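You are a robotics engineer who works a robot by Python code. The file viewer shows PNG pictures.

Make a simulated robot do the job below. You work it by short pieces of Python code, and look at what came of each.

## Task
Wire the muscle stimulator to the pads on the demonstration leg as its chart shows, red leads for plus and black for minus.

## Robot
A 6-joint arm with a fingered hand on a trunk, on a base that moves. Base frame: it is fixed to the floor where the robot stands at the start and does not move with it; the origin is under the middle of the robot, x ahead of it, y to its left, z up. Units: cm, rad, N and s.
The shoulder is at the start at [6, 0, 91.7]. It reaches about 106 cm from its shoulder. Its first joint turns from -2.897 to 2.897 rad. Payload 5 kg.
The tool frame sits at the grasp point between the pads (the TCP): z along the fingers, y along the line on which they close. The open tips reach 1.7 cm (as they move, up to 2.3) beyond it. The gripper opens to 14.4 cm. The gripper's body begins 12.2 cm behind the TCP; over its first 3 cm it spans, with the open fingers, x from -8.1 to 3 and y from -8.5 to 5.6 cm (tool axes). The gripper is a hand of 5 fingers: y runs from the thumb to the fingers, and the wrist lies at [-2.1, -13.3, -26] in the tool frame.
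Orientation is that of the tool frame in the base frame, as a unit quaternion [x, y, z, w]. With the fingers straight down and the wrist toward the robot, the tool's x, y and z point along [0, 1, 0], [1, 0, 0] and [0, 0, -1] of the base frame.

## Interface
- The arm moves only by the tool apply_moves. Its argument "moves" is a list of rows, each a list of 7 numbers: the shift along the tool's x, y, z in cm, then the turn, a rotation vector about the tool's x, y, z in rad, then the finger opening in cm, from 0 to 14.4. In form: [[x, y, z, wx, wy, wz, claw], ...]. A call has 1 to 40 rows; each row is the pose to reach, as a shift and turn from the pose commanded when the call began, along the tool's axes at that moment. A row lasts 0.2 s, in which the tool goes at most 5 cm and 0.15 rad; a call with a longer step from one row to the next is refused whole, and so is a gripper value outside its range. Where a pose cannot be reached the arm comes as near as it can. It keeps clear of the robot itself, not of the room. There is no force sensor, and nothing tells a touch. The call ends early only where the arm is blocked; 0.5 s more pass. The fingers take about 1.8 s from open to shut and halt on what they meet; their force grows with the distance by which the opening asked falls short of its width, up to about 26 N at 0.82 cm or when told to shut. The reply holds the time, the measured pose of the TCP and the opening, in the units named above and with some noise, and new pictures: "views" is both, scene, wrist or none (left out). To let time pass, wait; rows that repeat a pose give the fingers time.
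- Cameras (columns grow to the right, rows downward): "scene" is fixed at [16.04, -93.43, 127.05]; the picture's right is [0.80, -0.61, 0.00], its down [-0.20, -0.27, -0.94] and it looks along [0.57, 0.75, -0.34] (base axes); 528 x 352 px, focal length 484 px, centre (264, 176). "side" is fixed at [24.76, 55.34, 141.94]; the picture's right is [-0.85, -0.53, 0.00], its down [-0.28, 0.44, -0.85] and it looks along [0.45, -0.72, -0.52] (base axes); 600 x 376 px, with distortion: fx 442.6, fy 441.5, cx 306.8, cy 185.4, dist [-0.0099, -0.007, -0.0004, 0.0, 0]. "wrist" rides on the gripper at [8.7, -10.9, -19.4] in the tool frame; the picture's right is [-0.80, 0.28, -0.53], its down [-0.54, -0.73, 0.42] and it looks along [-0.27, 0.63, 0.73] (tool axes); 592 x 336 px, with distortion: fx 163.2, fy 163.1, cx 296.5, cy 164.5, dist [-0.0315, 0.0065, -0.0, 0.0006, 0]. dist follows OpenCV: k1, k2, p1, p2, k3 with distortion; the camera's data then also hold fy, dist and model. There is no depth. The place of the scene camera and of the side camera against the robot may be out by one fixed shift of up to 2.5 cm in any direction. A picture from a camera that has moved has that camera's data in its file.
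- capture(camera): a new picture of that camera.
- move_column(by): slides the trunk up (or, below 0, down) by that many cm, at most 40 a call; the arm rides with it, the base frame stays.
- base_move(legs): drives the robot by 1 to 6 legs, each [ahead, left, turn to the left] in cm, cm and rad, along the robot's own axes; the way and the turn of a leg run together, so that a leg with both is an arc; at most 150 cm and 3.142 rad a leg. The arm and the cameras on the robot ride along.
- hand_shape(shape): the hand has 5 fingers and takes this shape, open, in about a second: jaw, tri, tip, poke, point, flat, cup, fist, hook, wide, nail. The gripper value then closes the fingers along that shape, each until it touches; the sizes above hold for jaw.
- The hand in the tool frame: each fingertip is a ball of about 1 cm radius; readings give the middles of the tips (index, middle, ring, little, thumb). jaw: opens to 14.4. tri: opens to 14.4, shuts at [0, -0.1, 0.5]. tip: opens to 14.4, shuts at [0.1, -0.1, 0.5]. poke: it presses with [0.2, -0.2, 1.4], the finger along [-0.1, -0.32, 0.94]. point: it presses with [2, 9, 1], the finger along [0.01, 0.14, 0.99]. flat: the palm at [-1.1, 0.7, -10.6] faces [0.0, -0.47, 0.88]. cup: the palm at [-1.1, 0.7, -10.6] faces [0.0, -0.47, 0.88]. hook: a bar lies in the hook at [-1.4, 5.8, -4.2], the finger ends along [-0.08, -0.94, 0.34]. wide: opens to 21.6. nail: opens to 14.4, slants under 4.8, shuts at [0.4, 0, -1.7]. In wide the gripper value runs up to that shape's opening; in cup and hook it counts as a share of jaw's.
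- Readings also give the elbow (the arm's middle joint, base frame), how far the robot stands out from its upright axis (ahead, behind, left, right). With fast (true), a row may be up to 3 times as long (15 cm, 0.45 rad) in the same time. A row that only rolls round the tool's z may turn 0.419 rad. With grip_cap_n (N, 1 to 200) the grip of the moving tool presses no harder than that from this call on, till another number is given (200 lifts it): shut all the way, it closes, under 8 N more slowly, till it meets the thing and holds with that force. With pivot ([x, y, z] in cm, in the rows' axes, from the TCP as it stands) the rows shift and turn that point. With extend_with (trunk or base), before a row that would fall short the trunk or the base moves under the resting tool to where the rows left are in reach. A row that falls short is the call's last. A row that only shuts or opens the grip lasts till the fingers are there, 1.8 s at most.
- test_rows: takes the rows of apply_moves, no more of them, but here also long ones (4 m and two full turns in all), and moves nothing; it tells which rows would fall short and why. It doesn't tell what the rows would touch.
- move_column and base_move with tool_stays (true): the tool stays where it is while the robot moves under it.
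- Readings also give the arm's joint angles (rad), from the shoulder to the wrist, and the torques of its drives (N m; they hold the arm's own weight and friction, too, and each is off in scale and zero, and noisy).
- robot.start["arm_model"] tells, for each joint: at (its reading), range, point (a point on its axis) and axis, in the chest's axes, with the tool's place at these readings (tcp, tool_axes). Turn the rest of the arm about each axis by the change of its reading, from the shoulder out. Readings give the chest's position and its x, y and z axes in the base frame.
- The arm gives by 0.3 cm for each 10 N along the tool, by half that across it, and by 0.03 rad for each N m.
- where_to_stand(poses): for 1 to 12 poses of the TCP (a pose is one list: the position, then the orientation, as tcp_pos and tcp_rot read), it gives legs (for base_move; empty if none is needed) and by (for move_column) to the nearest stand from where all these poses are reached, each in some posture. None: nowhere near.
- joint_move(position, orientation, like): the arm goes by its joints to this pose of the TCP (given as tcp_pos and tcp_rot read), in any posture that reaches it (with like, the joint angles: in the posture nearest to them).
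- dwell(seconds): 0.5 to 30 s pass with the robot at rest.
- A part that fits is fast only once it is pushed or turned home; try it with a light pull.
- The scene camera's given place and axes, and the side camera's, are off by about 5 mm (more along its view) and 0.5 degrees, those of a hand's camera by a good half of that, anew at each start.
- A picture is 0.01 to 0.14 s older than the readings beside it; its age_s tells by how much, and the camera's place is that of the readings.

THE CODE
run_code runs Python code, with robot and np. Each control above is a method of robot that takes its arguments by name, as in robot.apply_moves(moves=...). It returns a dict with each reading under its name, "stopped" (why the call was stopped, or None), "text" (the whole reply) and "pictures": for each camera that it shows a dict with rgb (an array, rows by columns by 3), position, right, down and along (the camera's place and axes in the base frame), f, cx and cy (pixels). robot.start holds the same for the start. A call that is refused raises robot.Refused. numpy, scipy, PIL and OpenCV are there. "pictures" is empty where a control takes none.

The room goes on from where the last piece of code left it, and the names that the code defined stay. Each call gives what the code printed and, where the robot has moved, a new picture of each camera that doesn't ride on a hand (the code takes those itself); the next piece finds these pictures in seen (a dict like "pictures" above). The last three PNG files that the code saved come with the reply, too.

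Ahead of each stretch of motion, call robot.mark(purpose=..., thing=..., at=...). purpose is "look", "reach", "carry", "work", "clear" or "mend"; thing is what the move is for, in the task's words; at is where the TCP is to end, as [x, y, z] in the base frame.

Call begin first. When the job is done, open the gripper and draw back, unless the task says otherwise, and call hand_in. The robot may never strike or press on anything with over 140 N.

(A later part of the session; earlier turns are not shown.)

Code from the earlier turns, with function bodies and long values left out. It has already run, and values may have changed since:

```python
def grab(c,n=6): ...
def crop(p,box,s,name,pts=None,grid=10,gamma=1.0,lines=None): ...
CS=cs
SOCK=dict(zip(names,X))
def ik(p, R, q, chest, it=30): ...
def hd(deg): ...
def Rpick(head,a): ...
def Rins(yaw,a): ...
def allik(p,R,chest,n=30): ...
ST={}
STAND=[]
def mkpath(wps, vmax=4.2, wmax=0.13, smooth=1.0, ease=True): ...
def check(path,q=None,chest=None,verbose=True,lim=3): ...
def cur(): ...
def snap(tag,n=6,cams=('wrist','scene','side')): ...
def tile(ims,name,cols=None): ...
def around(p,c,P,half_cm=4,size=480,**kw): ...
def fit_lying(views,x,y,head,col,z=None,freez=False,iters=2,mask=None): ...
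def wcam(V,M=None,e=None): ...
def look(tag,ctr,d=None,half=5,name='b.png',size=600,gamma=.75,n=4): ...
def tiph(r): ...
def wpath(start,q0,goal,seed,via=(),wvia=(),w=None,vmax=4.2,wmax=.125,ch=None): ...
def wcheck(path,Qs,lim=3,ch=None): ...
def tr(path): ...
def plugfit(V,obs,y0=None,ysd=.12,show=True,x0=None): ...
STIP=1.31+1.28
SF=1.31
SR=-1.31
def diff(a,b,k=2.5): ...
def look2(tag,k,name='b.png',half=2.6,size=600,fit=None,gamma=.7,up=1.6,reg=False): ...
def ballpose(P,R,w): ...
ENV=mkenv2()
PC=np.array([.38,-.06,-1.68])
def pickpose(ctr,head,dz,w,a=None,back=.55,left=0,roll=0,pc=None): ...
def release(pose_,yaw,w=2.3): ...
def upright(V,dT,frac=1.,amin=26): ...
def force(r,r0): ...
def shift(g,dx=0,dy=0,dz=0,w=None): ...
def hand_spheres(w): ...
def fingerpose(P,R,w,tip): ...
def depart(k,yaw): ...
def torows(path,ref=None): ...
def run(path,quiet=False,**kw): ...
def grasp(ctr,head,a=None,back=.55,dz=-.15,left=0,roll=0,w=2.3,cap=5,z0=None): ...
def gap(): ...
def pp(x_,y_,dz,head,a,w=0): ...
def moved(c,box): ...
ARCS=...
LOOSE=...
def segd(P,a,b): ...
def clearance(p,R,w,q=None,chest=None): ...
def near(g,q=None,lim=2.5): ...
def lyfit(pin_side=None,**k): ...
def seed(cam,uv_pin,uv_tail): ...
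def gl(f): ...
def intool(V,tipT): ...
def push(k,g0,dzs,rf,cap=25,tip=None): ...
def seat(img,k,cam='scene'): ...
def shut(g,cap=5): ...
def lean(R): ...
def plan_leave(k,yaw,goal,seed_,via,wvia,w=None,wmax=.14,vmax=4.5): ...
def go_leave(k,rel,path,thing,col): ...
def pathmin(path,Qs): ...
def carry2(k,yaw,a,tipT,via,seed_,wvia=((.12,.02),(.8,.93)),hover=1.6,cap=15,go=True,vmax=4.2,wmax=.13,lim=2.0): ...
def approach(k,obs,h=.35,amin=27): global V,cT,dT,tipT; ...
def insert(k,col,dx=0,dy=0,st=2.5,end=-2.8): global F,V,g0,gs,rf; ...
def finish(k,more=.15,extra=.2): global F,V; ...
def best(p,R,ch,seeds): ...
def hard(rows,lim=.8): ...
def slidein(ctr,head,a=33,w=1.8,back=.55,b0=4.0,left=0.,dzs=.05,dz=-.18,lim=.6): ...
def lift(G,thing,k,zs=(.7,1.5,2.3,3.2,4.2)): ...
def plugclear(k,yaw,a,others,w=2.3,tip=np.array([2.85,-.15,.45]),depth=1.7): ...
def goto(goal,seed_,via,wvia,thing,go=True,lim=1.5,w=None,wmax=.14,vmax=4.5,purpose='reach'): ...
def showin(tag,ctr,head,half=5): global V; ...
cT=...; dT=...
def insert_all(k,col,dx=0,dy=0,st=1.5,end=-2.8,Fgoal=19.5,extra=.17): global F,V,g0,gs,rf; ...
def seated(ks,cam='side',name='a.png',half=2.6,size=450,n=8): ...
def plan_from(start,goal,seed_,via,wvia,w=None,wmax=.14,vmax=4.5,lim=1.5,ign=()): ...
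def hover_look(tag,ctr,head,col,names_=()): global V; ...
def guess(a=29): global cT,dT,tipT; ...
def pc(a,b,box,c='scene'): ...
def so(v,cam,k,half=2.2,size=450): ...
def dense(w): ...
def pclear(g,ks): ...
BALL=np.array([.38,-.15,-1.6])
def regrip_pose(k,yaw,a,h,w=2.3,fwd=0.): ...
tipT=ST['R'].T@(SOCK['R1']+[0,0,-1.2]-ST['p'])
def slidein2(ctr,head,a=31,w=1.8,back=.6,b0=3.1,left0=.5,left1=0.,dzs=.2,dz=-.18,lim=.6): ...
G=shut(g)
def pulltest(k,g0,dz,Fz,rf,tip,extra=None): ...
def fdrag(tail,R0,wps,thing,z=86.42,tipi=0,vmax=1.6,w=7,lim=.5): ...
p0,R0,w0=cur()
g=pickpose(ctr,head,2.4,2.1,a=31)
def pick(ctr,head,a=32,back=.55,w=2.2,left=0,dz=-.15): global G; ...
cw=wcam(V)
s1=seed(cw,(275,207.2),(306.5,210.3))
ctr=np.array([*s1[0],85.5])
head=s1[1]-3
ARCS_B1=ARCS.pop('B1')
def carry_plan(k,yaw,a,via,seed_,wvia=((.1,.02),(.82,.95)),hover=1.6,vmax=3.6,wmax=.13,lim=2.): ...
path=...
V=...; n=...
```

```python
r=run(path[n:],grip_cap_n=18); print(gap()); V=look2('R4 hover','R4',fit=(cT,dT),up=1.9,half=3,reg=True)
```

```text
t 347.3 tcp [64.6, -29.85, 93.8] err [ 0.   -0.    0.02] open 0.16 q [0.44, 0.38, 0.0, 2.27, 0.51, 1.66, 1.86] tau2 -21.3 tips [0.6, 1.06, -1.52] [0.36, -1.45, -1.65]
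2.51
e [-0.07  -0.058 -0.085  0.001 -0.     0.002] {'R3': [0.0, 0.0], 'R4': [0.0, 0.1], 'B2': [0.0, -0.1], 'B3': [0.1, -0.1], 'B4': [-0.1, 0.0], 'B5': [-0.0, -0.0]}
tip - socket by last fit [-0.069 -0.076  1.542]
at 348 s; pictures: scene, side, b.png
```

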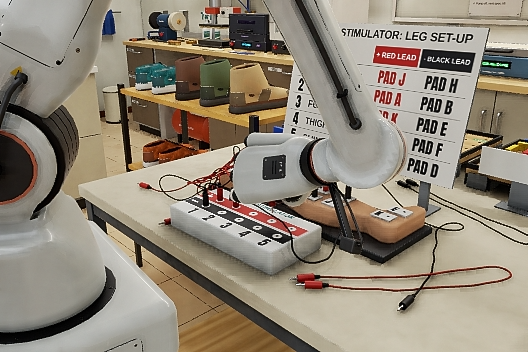

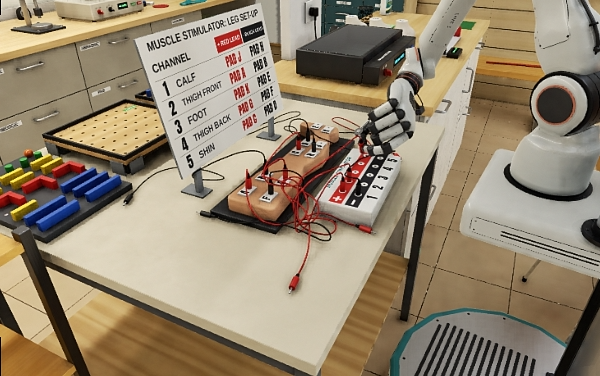

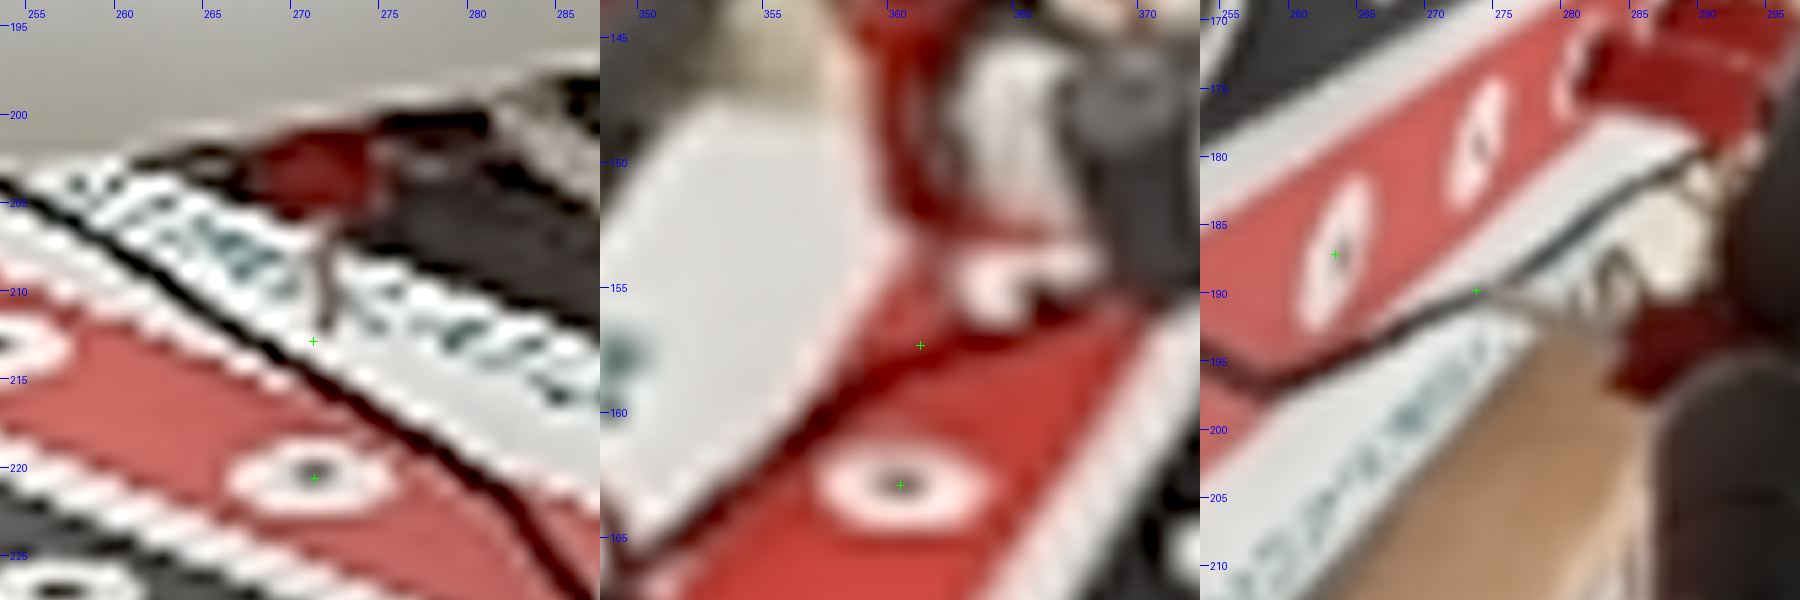

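```python
approach('R4',[('wrist',STIP,(274.7,190.1),.8),('wrist',SF,(284,193.8),.7),('scene',STIP,(272,212.4),.4),('scene',SF,(271.4,205.2),.4),('side',STIP,(362.4,156.5),1.2),('side',SF,(361.8,152.2),.8),('side',SR,(360.5,143.3),1.)],amin=21)
```

```text
centre [ 0.433 -0.148 -0.881] a 18.3 side -2.8 tip tool [ 2.888 -0.273 -0.067] res [ 0.4 -0.3  0.2  0.1 -0.4 -0.8 -0.2 -0.   0.6 -0.  -0.3 -0.2 -0.4 -0.4 -0.2 -0.4] 
  world tip [ 63.728 -31.224  91.256] dir [-0.099 -0.189 -0.977]
hand lean 21.0, roll 3.0
{'stim': (0.6, 6)}
t 349.5 tcp [64.42, -29.94, 92.67] err [-0.14 -0.03  0.07] open 0.27 q [0.49, 0.53, 0.0, 2.24, 0.5, 1.79, 1.61] tau2 -22.8 tips [0.52, 1.09, -1.57] [0.31, -1.43, -1.78]
e [ 0.038 -0.014 -0.126  0.001 -0.001  0.   ] {'B5': [-0.1, 0.0]}
tip - socket by last fit [-0.023  0.011  0.353]
at 349 s; pictures: scene, side, b.png
```

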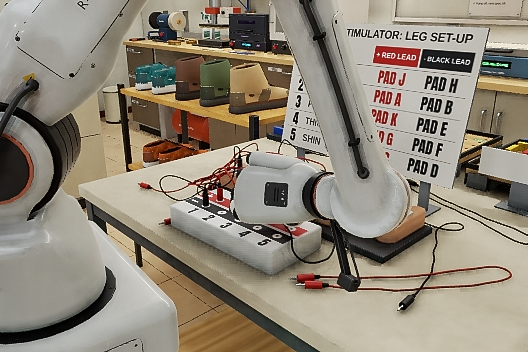

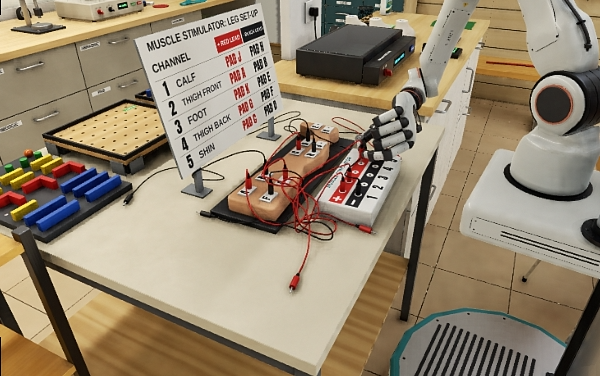

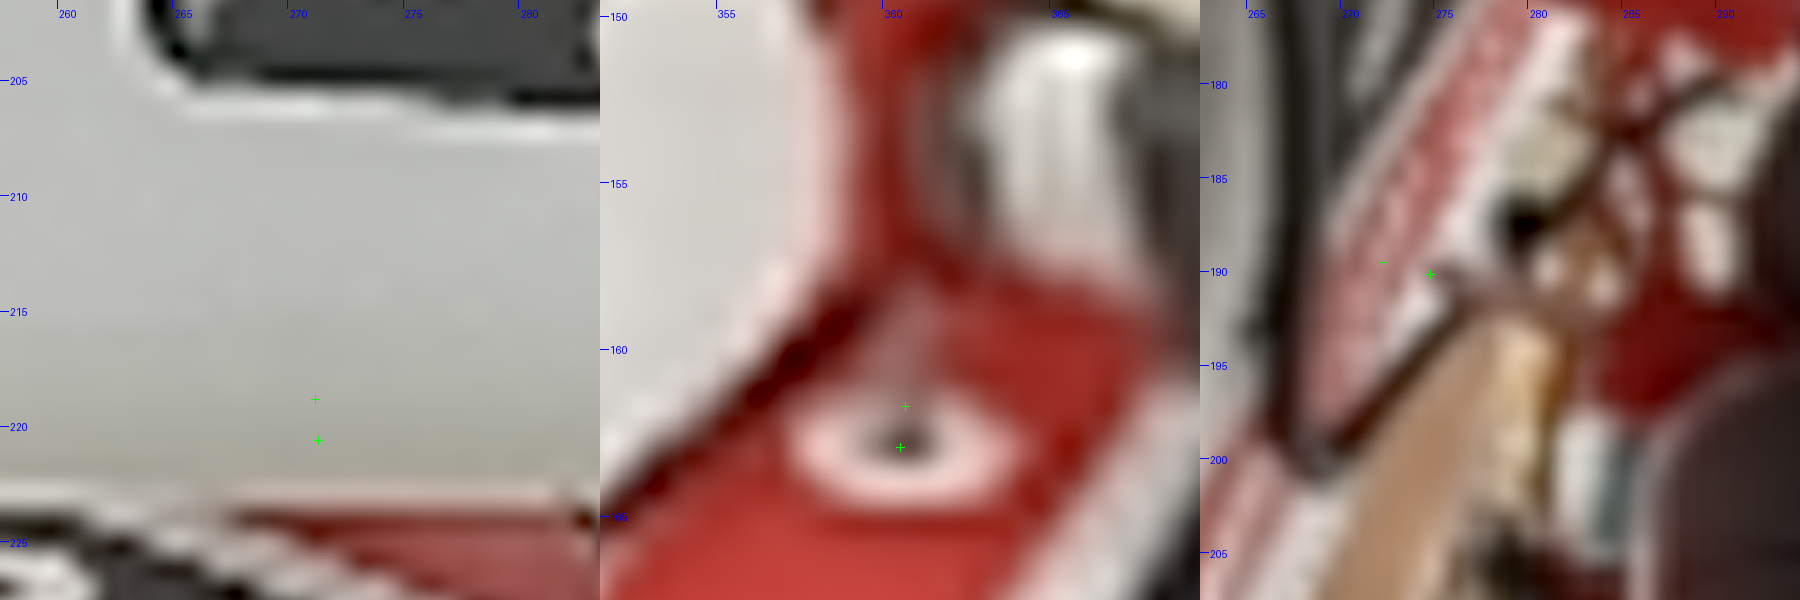

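```python
insert_all('R4','red',st=7,end=-2.55)
```

```text
lean of plug 2.9 deg
first F [ 1.3 -0.2  2.6] [-0.02 -0.09 -0.45]
dz -2.55 F [ 0.3 -1.   9.3] tip-sock [-0.34 -0.4  -1.96] tiph-sock [1.02 1.31] gap 2.58
dz -2.90 F [ 0.6  0.5 20.7] tip-sock [-0.33 -0.38 -2.02] tiph-sock [0.97 1.25] gap 2.58
pull F [ 1.3 -0.9 -5.9] tip-sock [-0.35 -0.41 -1.48] gap 2.41
at 354 s; pictures: scene, side, b.png
```

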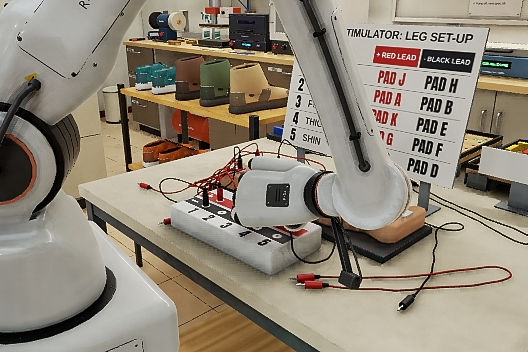

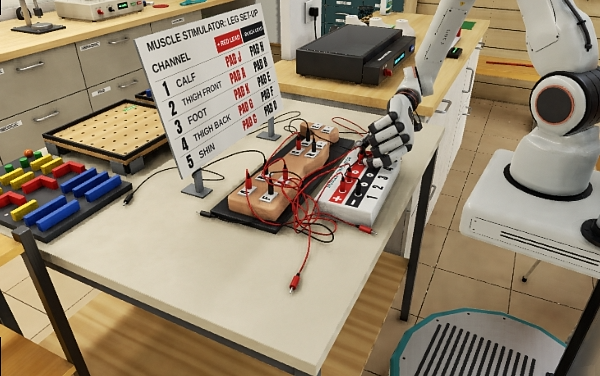

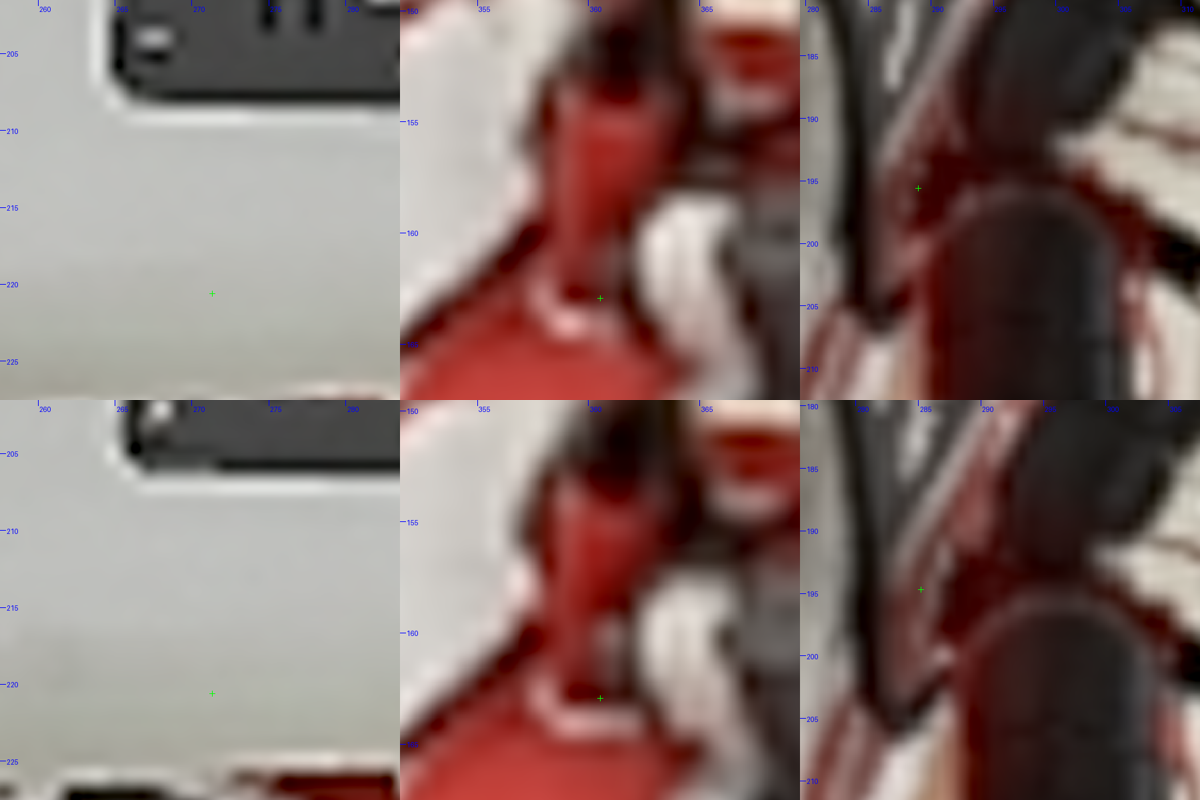

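```python
import inspect
P=seated(['R1','R2','R4','B1'],'scene',name='a.png')
P=seated(['R1','R2','R4','B1'],'side',name='b.png')
print(STIP,SF,SR,BALL,PC,cT,dT,tipT)
print(LOOSE)
g=regrip_pose('R4',48,32,2.1,fwd=-.3); print(g[0],cur()[0],lean(cur()[1]),pclear(g,['R2','B1','R1']),near(g,ST['q']))
print(tiph(ST['r'])-SOCK['R4'][2])
```

```text
2.59 1.31 -1.31 [ 0.38 -0.15 -1.6 ] [ 0.38 -0.06 -1.68] [ 0.433 -0.148 -0.881] [ 0.948 -0.049  0.314] [ 2.888 -0.273 -0.067]
{'KA2': ([np.float64(85.3409843626634), np.float64(1.296867022420015), 85.5], np.float64(13.707069058258929)), 'KB2': ([np.float64(104.673764575461), np.float64(6.297953189476796), np.float64(85.50892227389772)], np.float64(120.48089934947085)), 'RB1': ([np.float64(57.92492061308825), np.float64(9.97271861688012), np.float64(85.50892631910088)], np.float64(87.42267310497539)), 'RD2': ([np.float64(53.70489961331701), np.float64(-12.10565752552865), 85.5], np.float64(176.78624599200637)), 'KE1': ([68.5, -57, 85.5], 188), 'RE1': ([60.55, -43.62, 85.5], 155), 'RE2': ([61.12, -46.47, 85.5], 157)}
[ 64.59  -29.859  91.087] [ 64.473 -30.006  90.59 ] 27.984170506821297 {'R2': 6.14, 'B1': 9.86, 'R1': 10.52} {'stim': (1.1, 0)}
[1.257 1.722]
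at 354 s; pictures: a.png, b.png
```

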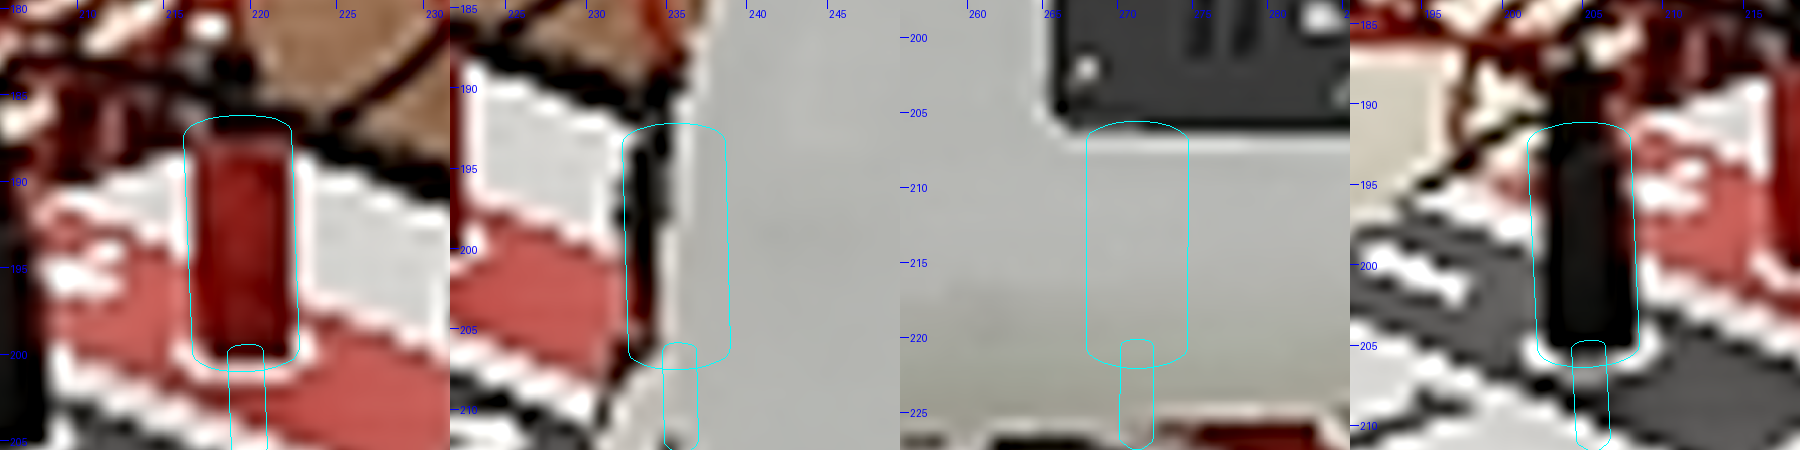

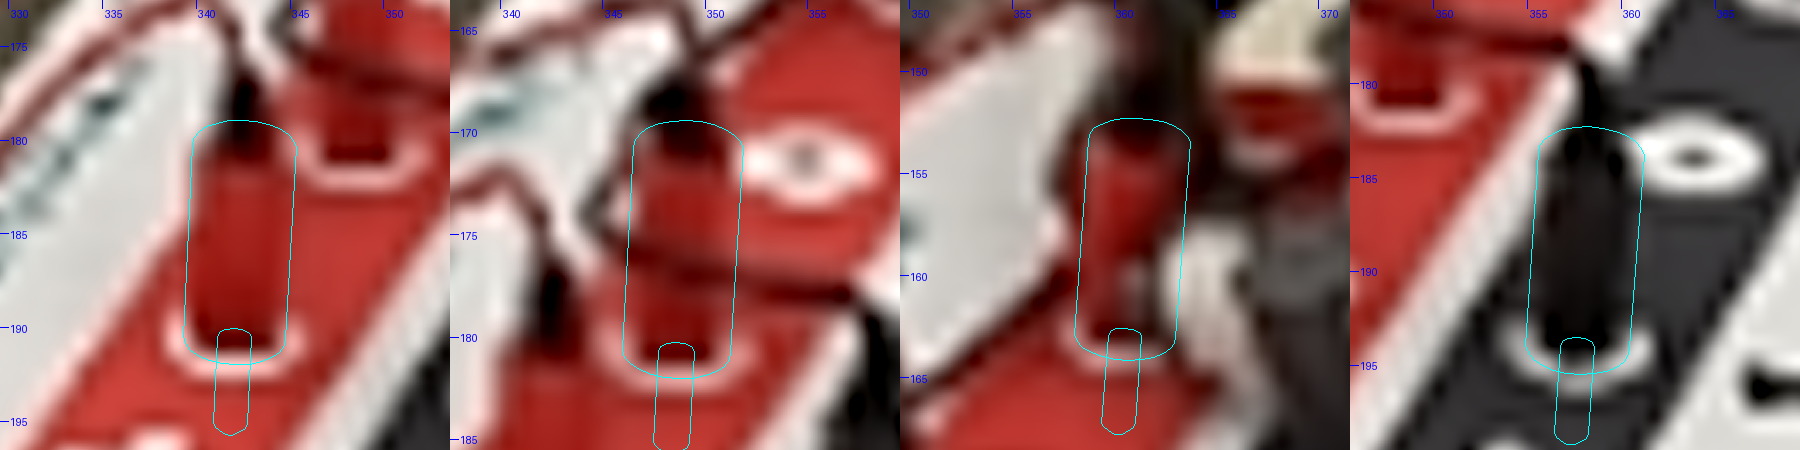

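```python
robot.mark(purpose='work',thing='red plug pressed home in R4',at=shift(g,dz=-.9)[0].tolist())
n=ST['neutral']; g=regrip_pose('R4',48,32,2.1,fwd=-.3)
r=run([n,shift(n,w=2.3),shift(n,w=2.3)]+mkpath([shift(n,w=2.3),g],vmax=.6),quiet=True); print(gap(),tiph(r)-SOCK['R4'][2])
rf=r; ST['rf']=r
V=look2('R4 regrip','R4',up=1.5,half=2.6)
```

```text
4.5 [2.083 2.302]
at 356 s; pictures: scene, side, b.png
```

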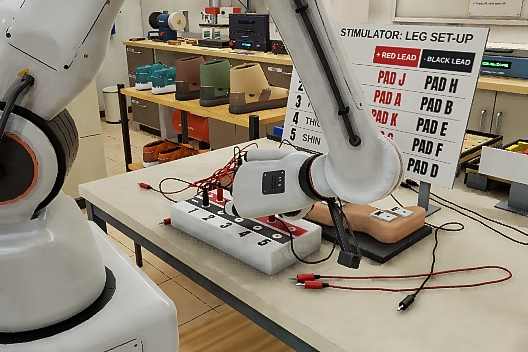

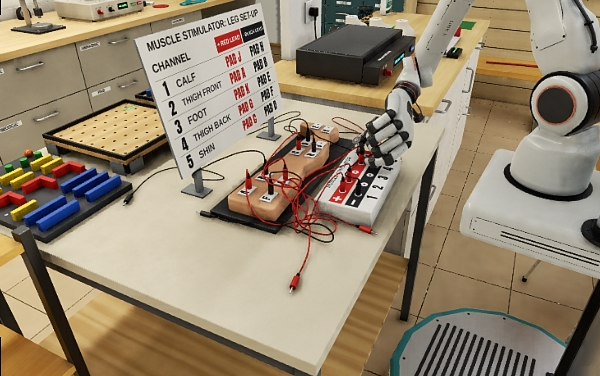

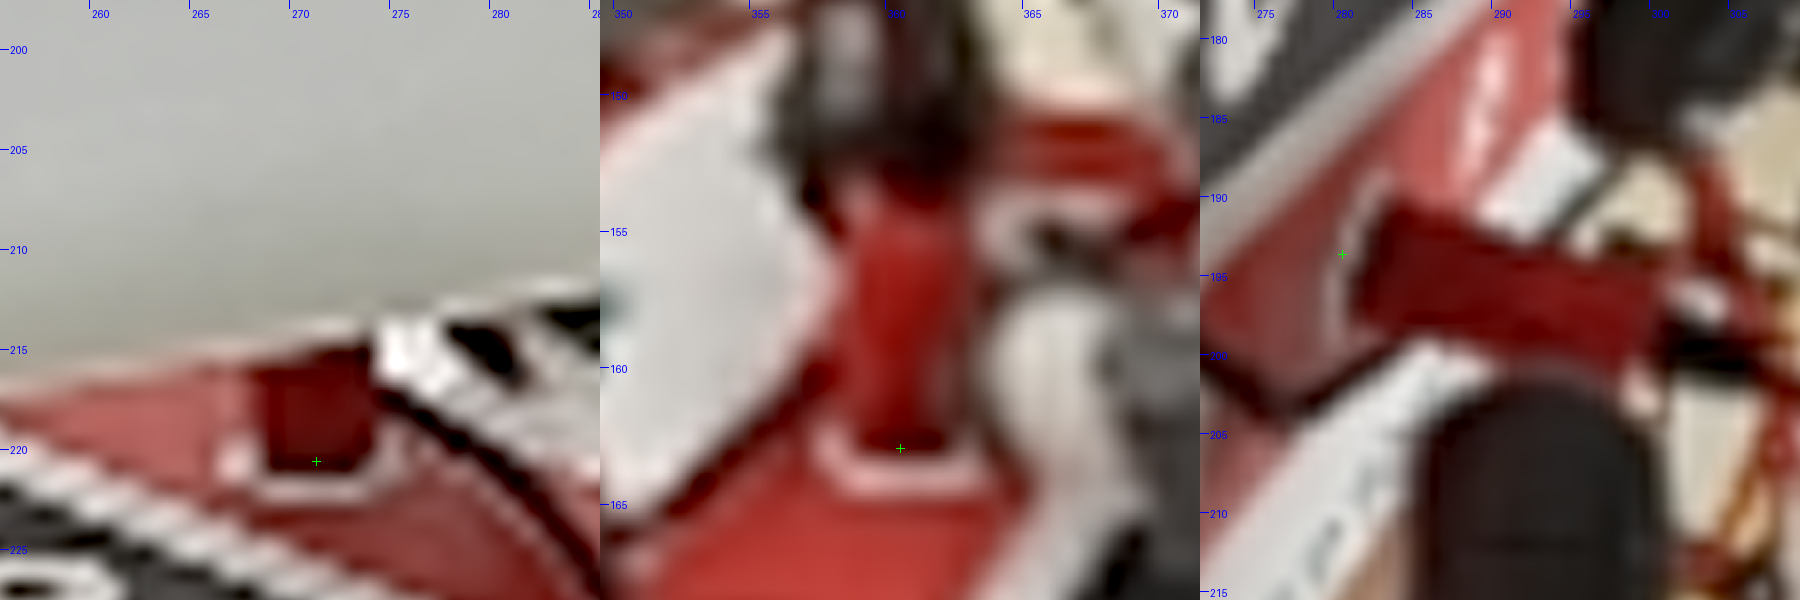

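```python
r=run([shift(g,w=0)],quiet=True,grip_cap_n=25); print(gap(),force(r,rf).round(1),tiph(r)-SOCK['R4'][2])
tipT=ST['R'].T@(SOCK['R4']+[0,0,-1.2]-ST['p']); g0=shift(g,w=0)
F=push('R4',g0,(-.3,-.6,-.85),rf,tip=tipT)
V=look2('R4 repress','R4',up=1.5,half=2.6)
```

```text
2.52 [-1.6  0.6  2.5] [1.892 2.27 ]
dz -0.85 F [-1.2  0.3 19.9] tip-sock [-0.01 -0.11 -1.46] tiph-sock [1.74 2.25] gap 2.40
at 359 s; pictures: scene, side, b.png
```

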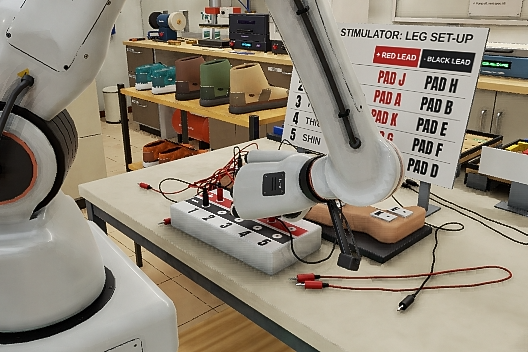

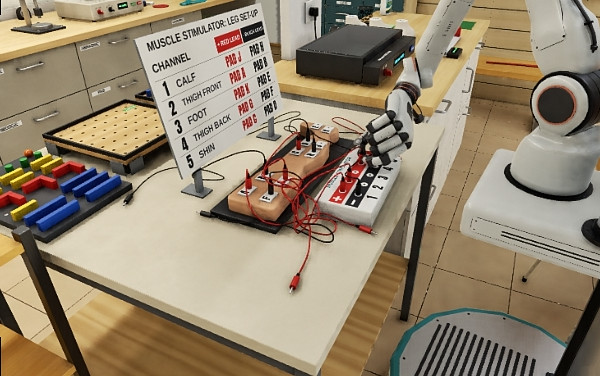

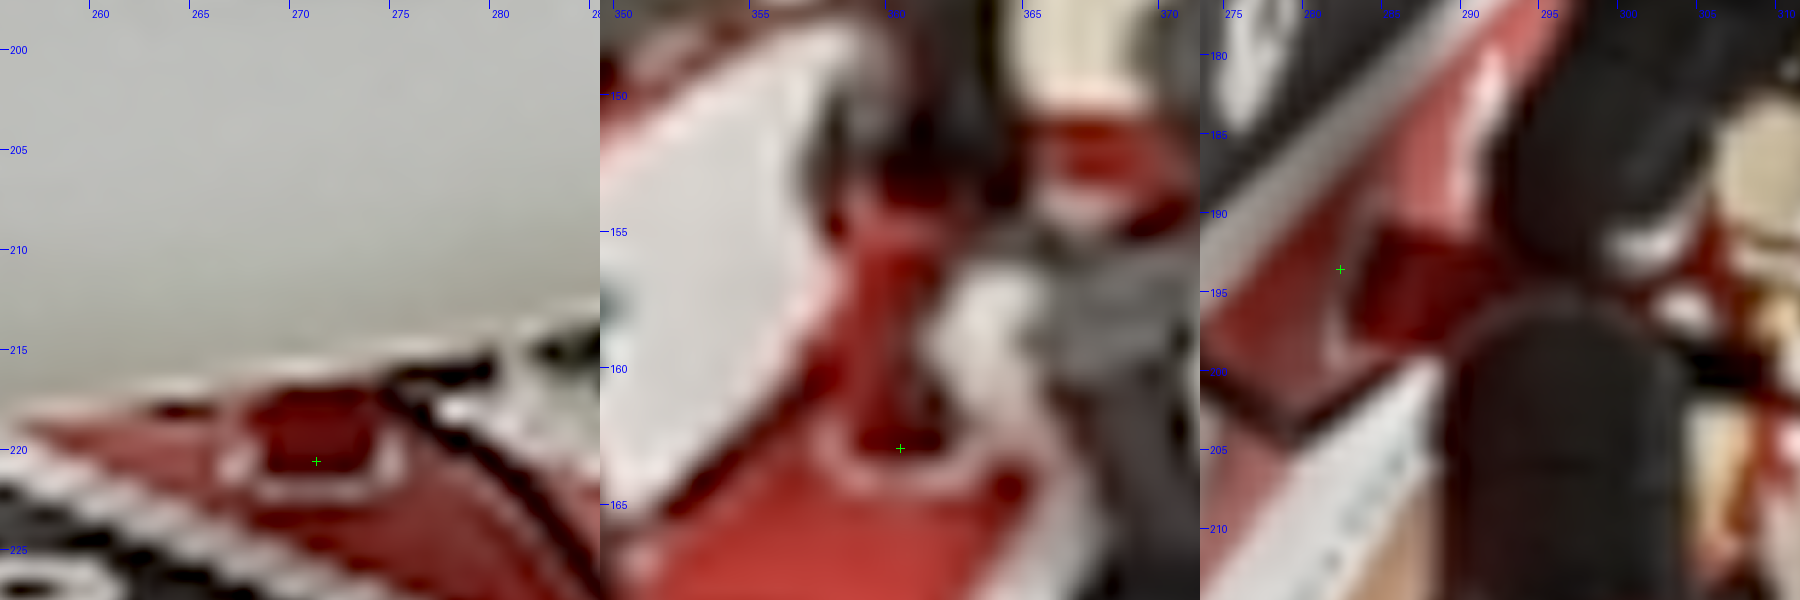

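```python
S=grab('side',10); C_=grab('scene',10)
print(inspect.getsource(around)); 
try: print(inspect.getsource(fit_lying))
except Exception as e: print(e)
tile([around(S,CS['side'],np.array([56,10,85.5]),7,700,gamma=.8,grid=5),around(C_,CS['scene'],np.array([56,10,85.5]),9,700,gamma=.8,grid=5)],'a.png')
tile([around(S,CS['side'],np.array([66,-8,88]),22,1100,gamma=.8,grid=10)],'b.png')
for k,oth in (('R5',['R4','R2','B1']),('R3',['R4','R2','B1']),('R3',['R4','R2','B1','R5'])):
    for yaw in (20,30,40,50,60,70,80,90,100):
        print(k,yaw,{o:round(v,1) for o,v in plugclear(k,yaw,30,oth).items()})
```

```text
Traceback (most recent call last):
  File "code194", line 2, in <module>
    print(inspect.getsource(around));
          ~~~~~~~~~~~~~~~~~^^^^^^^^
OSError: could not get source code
at 359 s; pictures: none, as the robot has not moved
```

```python
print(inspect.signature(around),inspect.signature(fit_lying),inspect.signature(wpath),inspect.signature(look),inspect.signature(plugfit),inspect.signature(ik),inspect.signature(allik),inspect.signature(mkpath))
tile([around(S,CS['side'],np.array([56,10,85.5]),7,700,gamma=.8,grid=5),around(C_,CS['scene'],np.array([56,10,85.5]),9,700,gamma=.8,grid=5)],'a.png')
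tile([around(S,CS['side'],np.array([66,-8,88]),22,1100,gamma=.8,grid=10)],'b.png')
for k,oth in (('R5',['R4','R2','B1']),('R3',['R4','R2','B1','R5'])):
    for yaw in (20,30,40,50,60,70,80,90,100):
        print(k,yaw,{o:round(v,1) for o,v in plugclear(k,yaw,30,oth).items()})
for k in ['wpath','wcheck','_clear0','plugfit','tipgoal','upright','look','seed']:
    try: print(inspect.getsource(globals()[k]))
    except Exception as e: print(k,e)
```

```text
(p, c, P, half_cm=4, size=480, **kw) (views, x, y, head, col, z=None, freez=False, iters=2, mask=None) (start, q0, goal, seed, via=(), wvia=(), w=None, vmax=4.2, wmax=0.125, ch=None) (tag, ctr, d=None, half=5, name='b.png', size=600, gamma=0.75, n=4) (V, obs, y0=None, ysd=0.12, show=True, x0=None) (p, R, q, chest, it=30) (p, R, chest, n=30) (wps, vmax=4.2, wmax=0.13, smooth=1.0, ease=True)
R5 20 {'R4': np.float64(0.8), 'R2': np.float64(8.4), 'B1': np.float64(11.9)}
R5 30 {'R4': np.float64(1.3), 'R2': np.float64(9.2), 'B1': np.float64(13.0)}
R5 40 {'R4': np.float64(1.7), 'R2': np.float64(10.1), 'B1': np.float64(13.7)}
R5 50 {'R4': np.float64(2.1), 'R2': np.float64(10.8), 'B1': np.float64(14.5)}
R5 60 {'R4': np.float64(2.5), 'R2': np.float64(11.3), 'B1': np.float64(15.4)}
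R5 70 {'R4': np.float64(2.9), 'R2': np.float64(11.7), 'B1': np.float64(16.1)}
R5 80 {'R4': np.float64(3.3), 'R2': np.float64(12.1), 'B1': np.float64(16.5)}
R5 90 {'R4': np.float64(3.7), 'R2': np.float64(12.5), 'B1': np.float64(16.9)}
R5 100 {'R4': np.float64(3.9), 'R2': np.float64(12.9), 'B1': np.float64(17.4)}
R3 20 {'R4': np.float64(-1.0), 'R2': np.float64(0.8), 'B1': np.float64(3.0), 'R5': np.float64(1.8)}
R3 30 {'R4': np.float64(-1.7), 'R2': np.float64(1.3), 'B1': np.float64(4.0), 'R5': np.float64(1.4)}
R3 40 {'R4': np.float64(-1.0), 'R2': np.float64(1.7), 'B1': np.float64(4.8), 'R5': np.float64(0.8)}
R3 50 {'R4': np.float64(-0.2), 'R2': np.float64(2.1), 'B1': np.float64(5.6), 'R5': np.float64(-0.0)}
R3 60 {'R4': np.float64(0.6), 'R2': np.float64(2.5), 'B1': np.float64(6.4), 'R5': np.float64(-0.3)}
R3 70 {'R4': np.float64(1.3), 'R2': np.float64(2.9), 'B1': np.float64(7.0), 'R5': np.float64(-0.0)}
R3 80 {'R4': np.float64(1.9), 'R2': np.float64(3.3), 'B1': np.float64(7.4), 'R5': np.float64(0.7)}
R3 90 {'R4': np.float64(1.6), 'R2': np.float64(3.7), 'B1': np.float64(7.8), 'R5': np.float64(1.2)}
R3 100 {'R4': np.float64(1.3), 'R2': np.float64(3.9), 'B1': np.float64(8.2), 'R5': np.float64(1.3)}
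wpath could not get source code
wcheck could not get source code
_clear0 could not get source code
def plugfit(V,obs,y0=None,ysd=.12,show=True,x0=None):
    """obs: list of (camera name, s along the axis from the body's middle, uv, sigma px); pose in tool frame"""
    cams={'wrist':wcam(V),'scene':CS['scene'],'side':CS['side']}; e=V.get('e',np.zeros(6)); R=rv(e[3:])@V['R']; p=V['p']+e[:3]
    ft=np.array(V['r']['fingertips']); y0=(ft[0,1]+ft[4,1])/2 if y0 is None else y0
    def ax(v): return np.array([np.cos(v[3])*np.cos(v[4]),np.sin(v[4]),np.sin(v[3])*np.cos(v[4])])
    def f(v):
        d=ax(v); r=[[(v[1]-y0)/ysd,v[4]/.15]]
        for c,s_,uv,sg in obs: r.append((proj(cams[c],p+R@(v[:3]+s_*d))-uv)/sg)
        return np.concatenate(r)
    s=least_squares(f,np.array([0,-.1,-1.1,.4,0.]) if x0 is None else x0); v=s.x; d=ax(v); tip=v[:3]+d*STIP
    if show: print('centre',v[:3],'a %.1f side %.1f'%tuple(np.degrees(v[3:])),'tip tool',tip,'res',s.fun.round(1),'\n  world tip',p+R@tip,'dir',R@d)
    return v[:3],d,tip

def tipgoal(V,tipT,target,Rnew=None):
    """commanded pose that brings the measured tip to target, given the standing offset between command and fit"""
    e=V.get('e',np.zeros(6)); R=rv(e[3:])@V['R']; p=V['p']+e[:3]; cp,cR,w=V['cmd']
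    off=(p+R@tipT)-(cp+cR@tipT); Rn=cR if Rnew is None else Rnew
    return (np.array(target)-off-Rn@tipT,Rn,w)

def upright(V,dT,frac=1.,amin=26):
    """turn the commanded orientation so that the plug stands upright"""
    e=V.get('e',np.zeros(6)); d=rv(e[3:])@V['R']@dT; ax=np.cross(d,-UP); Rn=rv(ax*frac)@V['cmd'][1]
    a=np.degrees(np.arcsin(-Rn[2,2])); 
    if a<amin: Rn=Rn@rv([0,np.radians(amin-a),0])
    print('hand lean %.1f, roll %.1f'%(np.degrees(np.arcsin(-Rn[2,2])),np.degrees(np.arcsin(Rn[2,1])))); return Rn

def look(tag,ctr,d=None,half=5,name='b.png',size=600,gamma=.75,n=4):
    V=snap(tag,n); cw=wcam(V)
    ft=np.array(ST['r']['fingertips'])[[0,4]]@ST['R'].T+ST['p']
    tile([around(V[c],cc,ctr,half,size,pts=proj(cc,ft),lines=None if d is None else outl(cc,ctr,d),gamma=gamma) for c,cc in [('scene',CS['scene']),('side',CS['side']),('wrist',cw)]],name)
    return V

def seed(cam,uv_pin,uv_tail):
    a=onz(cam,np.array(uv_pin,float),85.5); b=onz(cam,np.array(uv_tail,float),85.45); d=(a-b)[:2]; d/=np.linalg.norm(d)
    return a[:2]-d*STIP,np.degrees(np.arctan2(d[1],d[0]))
at 359 s; pictures: a.png, b.png
```

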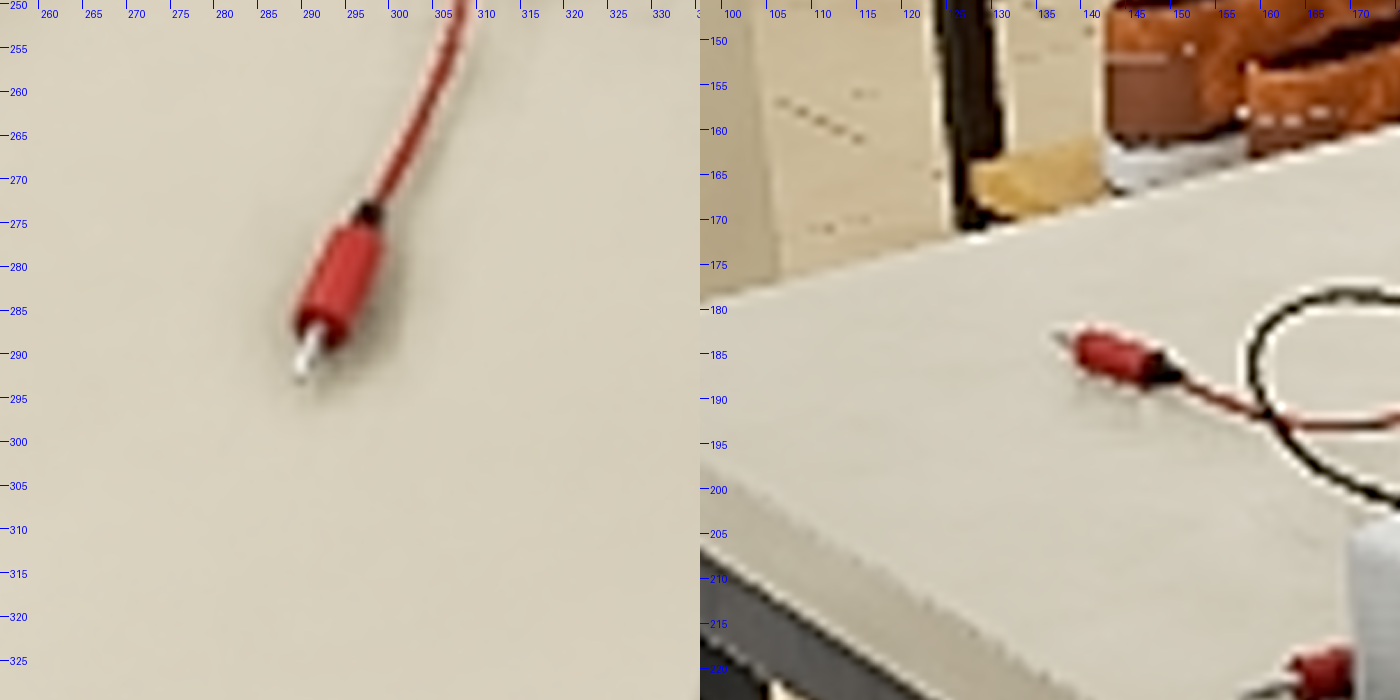

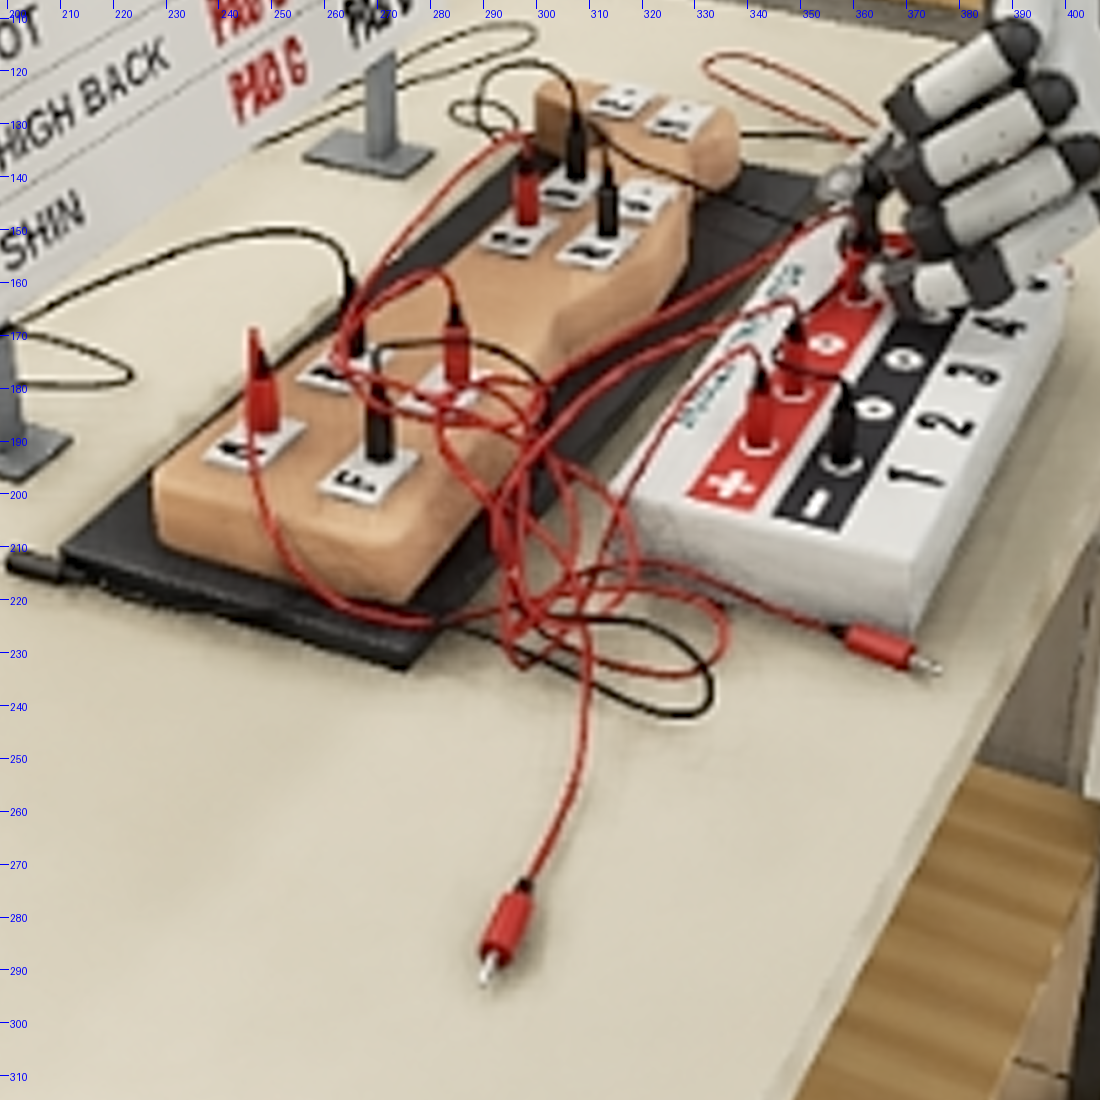

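```python
xy,h=seed(CS['side'],(290,293),(297.8,273.5)); print(xy,h)
o=fit_lying([(S,CS['side']),(C_,CS['scene'])],xy[0],xy[1],h,'r',iters=3); print(o)
print({k:v.round(1).tolist() for k,v in SOCK.items()})
print(ARCS, ARCS_B1)
```

```text
[57.167  8.736] 107.74663878763553
(array([57.203,  8.528, 85.509]), np.float64(105.8361089352102), np.float64(0.1828783200432742))
{'R1': [61.7, -17.3, 89.5], 'R2': [62.4, -21.8, 89.5], 'R3': [63.1, -26.4, 89.5], 'R4': [63.9, -30.9, 89.5], 'R5': [64.6, -35.4, 89.5], 'B1': [58.1, -17.9, 89.5], 'B2': [58.9, -22.4, 89.5], 'B3': [59.6, -26.9, 89.5], 'B4': [60.3, -31.5, 89.5], 'B5': [61.0, -36.0, 89.5], 'A': [78.8, -6.2, 90.4], 'F': [73.5, -6.9, 90.4], 'B': [79.4, -13.2, 90.4], 'G': [74.5, -13.8, 90.4], 'C': [79.9, -27.7, 90.4], 'H': [76.0, -28.7, 90.4], 'D': [80.6, -33.2, 90.4], 'J': [76.9, -33.9, 90.4], 'E': [83.9, -43.8, 90.4], 'K': [80.0, -43.3, 90.4]}
{'A': [(78.8, -6.2, 94), (78.4, -5.4, 96), (76, -3, 94.5), (72, -1.5, 89.5), (67, -3, 88)], 'F': [(73.5, -6.9, 94), (72.5, -6.5, 96.3), (68, -6, 94.5), (63, -3, 89)], 'B': [(79.45, -13.24, 94), (80.5, -12.2, 96.3), (84, -9, 96), (88, -5, 92), (92, -1, 86)], 'G': [(74.5, -13.8, 94), (75, -12.5, 96), (75, -8, 96), (71, -6, 95)], 'C': [(79.95, -27.7, 94), (79.8, -26.5, 95.5), (79, -18, 96), (76, -10, 96), (71, -6, 95)], 'tangle': [(61, -2, 90), (66, -6, 93), (72, -8, 96)], 'R1': [(61.7, -17.3, 93), (62, -16, 95.3), (63, -11, 94), (65, -4, 91)], 'D': [(80.6, -33.2, 94), (81.5, -34, 96.5), (86, -38, 96), (91, -44, 90)], 'H': [(76.04, -28.7, 94), (77, -30, 97), (78, -35, 97.5), (77, -42, 95), (70, -47, 91)], 'R2': [(62.4, -21.8, 93), (63, -20.5, 95), (65, -14, 94), (66, -7, 91)]} [(58.1, -17.85, 93), (60, -18, 94.3), (64, -19, 93), (67, -26, 91), (66.5, -35, 90.5), (64, -44, 90), (70, -47, 91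)]
at 359 s; pictures: none, as the robot has not moved
```

```python
ctr=[57.2,8.53,85.5]; head=105.8; LOOSE['RB1']=(ctr,head)
if 'R4' not in STAND: STAND.append('R4')
ARCS['B1']=ARCS_B1
ARCS['R4']=[(63.9,-30.9,93),(64.2,-29.5,95),(66,-22,95),(69,-12,94.5)]
goal=pickpose(ctr,head,2.4,2.1,a=32)
for q in allik(goal[0],goal[1],ST['chest']): print('pick',np.round(q,2))
for yaw in (45,60,75):
    Ri=Rins(yaw,30); p=SOCK['R5']+[0,0,1.6]-Ri@np.array([2.85,-.15,.45])
    for q in allik(p,Ri,ST['chest']): print('R5',yaw,np.round(q,2))
print(ST['q'])
```

```text
pick [-0.85  0.36  0.    2.35  2.95  0.45 -2.41]
pick [-0.85  0.36  0.    2.35  0.03 -0.45  0.97]
R5 45 [0.55 0.41 0.   2.22 0.44 1.71 1.83]
R5 45 [ 0.55  0.41  0.    2.22 -1.65 -1.71 -0.26]
R5 60 [0.49 0.52 0.   2.03 0.19 1.9  1.75]
R5 60 [ 0.49  0.52  0.    2.03 -1.74 -1.9  -0.18]
R5 75 [ 0.41  0.61  0.    1.86 -0.07  2.09  1.61]
R5 75 [ 0.41  0.62  0.    1.86 -1.79 -2.09 -0.11]
[0.431 0.447 0.    2.257 0.536 1.602 1.861]
at 359 s; pictures: none, as the robot has not moved
```

```python
n=shift(g0,dz=-.85+19.9/31); ST['neutral']=n
rel=[n]+release(n,48)
sd=[-0.85,0.36,0,2.35,0.03,-0.45,0.97]
for via,wvia in [([(61.5,-32.5,98),(64,-26,105),(66,-5,106),(58,7,98)],((.12,.02),(.88,.97))),
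                 ([(62,-32,98),(68,-26,106),(68,-4,106),(58,7,98)],((.1,.02),(.88,.97)))]:
    path=plan_from(rel[-1],goal,sd,via,wvia)
    print(path and len(path))
    if path: print(tr(rel+path))
```

```text
Traceback (most recent call last):
  File "code198", line 6, in <module>
    path=plan_from(rel[-1],goal,sd,via,wvia)
  File "code148", line 10, in plan_from
    path,Qs=wpath(start,q0,goal,np.array(seed_),via=via,wvia=wvia,w=w,wmax=wmax,vmax=vmax); wcheck(path,Qs,3.5)
            ~~~~~^^^^^^^^^^^^^^^^^^^^^^^^^^^^^^^^^^^^^^^^^^^^^^^^^^^^^^^^^^^^^^^^^^^^^^^^^
ValueError: too many values to unpack (expected 2)
at 359 s; pictures: none, as the robot has not moved
```

```python
import linecache
ks=[k for k in linecache.cache if k.startswith('code')]
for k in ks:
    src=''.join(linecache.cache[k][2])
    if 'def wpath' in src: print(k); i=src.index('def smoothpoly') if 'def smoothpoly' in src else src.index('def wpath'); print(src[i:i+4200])
path=plan_from(rel[-1],goal,sd,[(.12,(62,-33,99)),(.38,(67,-24,106)),(.65,(66,-4,106)),(.88,(58,7,97))],((.1,.02),(.88,.97)),ign=('arcB1','arcR4'))
if path: print(len(path)); print(tr(rel+path))
```

```text
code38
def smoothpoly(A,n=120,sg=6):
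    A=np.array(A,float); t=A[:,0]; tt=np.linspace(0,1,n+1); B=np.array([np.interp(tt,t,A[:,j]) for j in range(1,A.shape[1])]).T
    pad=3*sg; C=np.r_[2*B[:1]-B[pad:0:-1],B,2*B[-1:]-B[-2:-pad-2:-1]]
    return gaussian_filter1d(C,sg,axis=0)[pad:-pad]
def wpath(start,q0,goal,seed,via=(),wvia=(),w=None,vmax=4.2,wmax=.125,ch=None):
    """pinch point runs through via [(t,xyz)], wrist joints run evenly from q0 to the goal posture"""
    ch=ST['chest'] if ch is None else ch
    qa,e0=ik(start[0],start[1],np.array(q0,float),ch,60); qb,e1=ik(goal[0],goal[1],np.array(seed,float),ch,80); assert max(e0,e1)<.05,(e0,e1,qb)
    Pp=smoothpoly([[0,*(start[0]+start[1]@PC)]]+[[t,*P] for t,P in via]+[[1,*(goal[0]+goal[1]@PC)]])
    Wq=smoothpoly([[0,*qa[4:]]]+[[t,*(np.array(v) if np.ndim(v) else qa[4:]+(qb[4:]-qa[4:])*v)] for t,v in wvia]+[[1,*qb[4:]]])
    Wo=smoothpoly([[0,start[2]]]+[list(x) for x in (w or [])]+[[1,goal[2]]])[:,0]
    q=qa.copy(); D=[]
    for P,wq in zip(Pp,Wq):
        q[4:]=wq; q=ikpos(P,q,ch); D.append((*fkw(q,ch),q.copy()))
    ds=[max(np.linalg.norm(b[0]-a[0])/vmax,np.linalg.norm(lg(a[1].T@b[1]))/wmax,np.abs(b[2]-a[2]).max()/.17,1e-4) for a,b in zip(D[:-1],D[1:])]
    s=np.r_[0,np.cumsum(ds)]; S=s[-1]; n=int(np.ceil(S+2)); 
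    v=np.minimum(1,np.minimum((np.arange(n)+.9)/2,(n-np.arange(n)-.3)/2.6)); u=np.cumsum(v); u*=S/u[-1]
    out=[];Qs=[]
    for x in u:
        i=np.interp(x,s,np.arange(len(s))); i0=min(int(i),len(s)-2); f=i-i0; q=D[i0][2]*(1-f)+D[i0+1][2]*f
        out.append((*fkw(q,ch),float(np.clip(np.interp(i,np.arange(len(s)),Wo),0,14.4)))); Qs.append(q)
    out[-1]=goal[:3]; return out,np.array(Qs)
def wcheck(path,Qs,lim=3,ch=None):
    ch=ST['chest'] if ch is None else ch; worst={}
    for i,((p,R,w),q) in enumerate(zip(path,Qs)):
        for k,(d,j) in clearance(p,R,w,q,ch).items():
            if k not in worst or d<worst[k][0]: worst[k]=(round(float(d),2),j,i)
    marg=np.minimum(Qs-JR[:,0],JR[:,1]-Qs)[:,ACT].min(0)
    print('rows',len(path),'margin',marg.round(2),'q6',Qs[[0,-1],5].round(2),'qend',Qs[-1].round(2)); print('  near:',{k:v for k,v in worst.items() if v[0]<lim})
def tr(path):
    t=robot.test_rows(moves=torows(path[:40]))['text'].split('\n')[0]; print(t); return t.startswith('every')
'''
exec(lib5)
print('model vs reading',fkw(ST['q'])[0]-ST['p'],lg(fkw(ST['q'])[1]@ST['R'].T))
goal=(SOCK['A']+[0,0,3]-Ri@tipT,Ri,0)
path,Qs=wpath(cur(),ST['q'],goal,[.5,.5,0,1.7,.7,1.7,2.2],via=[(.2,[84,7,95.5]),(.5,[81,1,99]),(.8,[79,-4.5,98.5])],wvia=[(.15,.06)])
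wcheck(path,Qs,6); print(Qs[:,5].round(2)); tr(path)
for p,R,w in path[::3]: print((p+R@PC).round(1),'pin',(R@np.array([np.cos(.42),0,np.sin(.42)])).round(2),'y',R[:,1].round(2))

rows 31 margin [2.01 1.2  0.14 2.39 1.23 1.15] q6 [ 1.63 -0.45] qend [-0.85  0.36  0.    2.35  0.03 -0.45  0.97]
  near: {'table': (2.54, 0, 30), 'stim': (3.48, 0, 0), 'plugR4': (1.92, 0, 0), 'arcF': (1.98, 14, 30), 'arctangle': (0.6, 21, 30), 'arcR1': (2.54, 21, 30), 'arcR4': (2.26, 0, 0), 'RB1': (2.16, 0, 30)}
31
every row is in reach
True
at 359 s; pictures: scene, side
```

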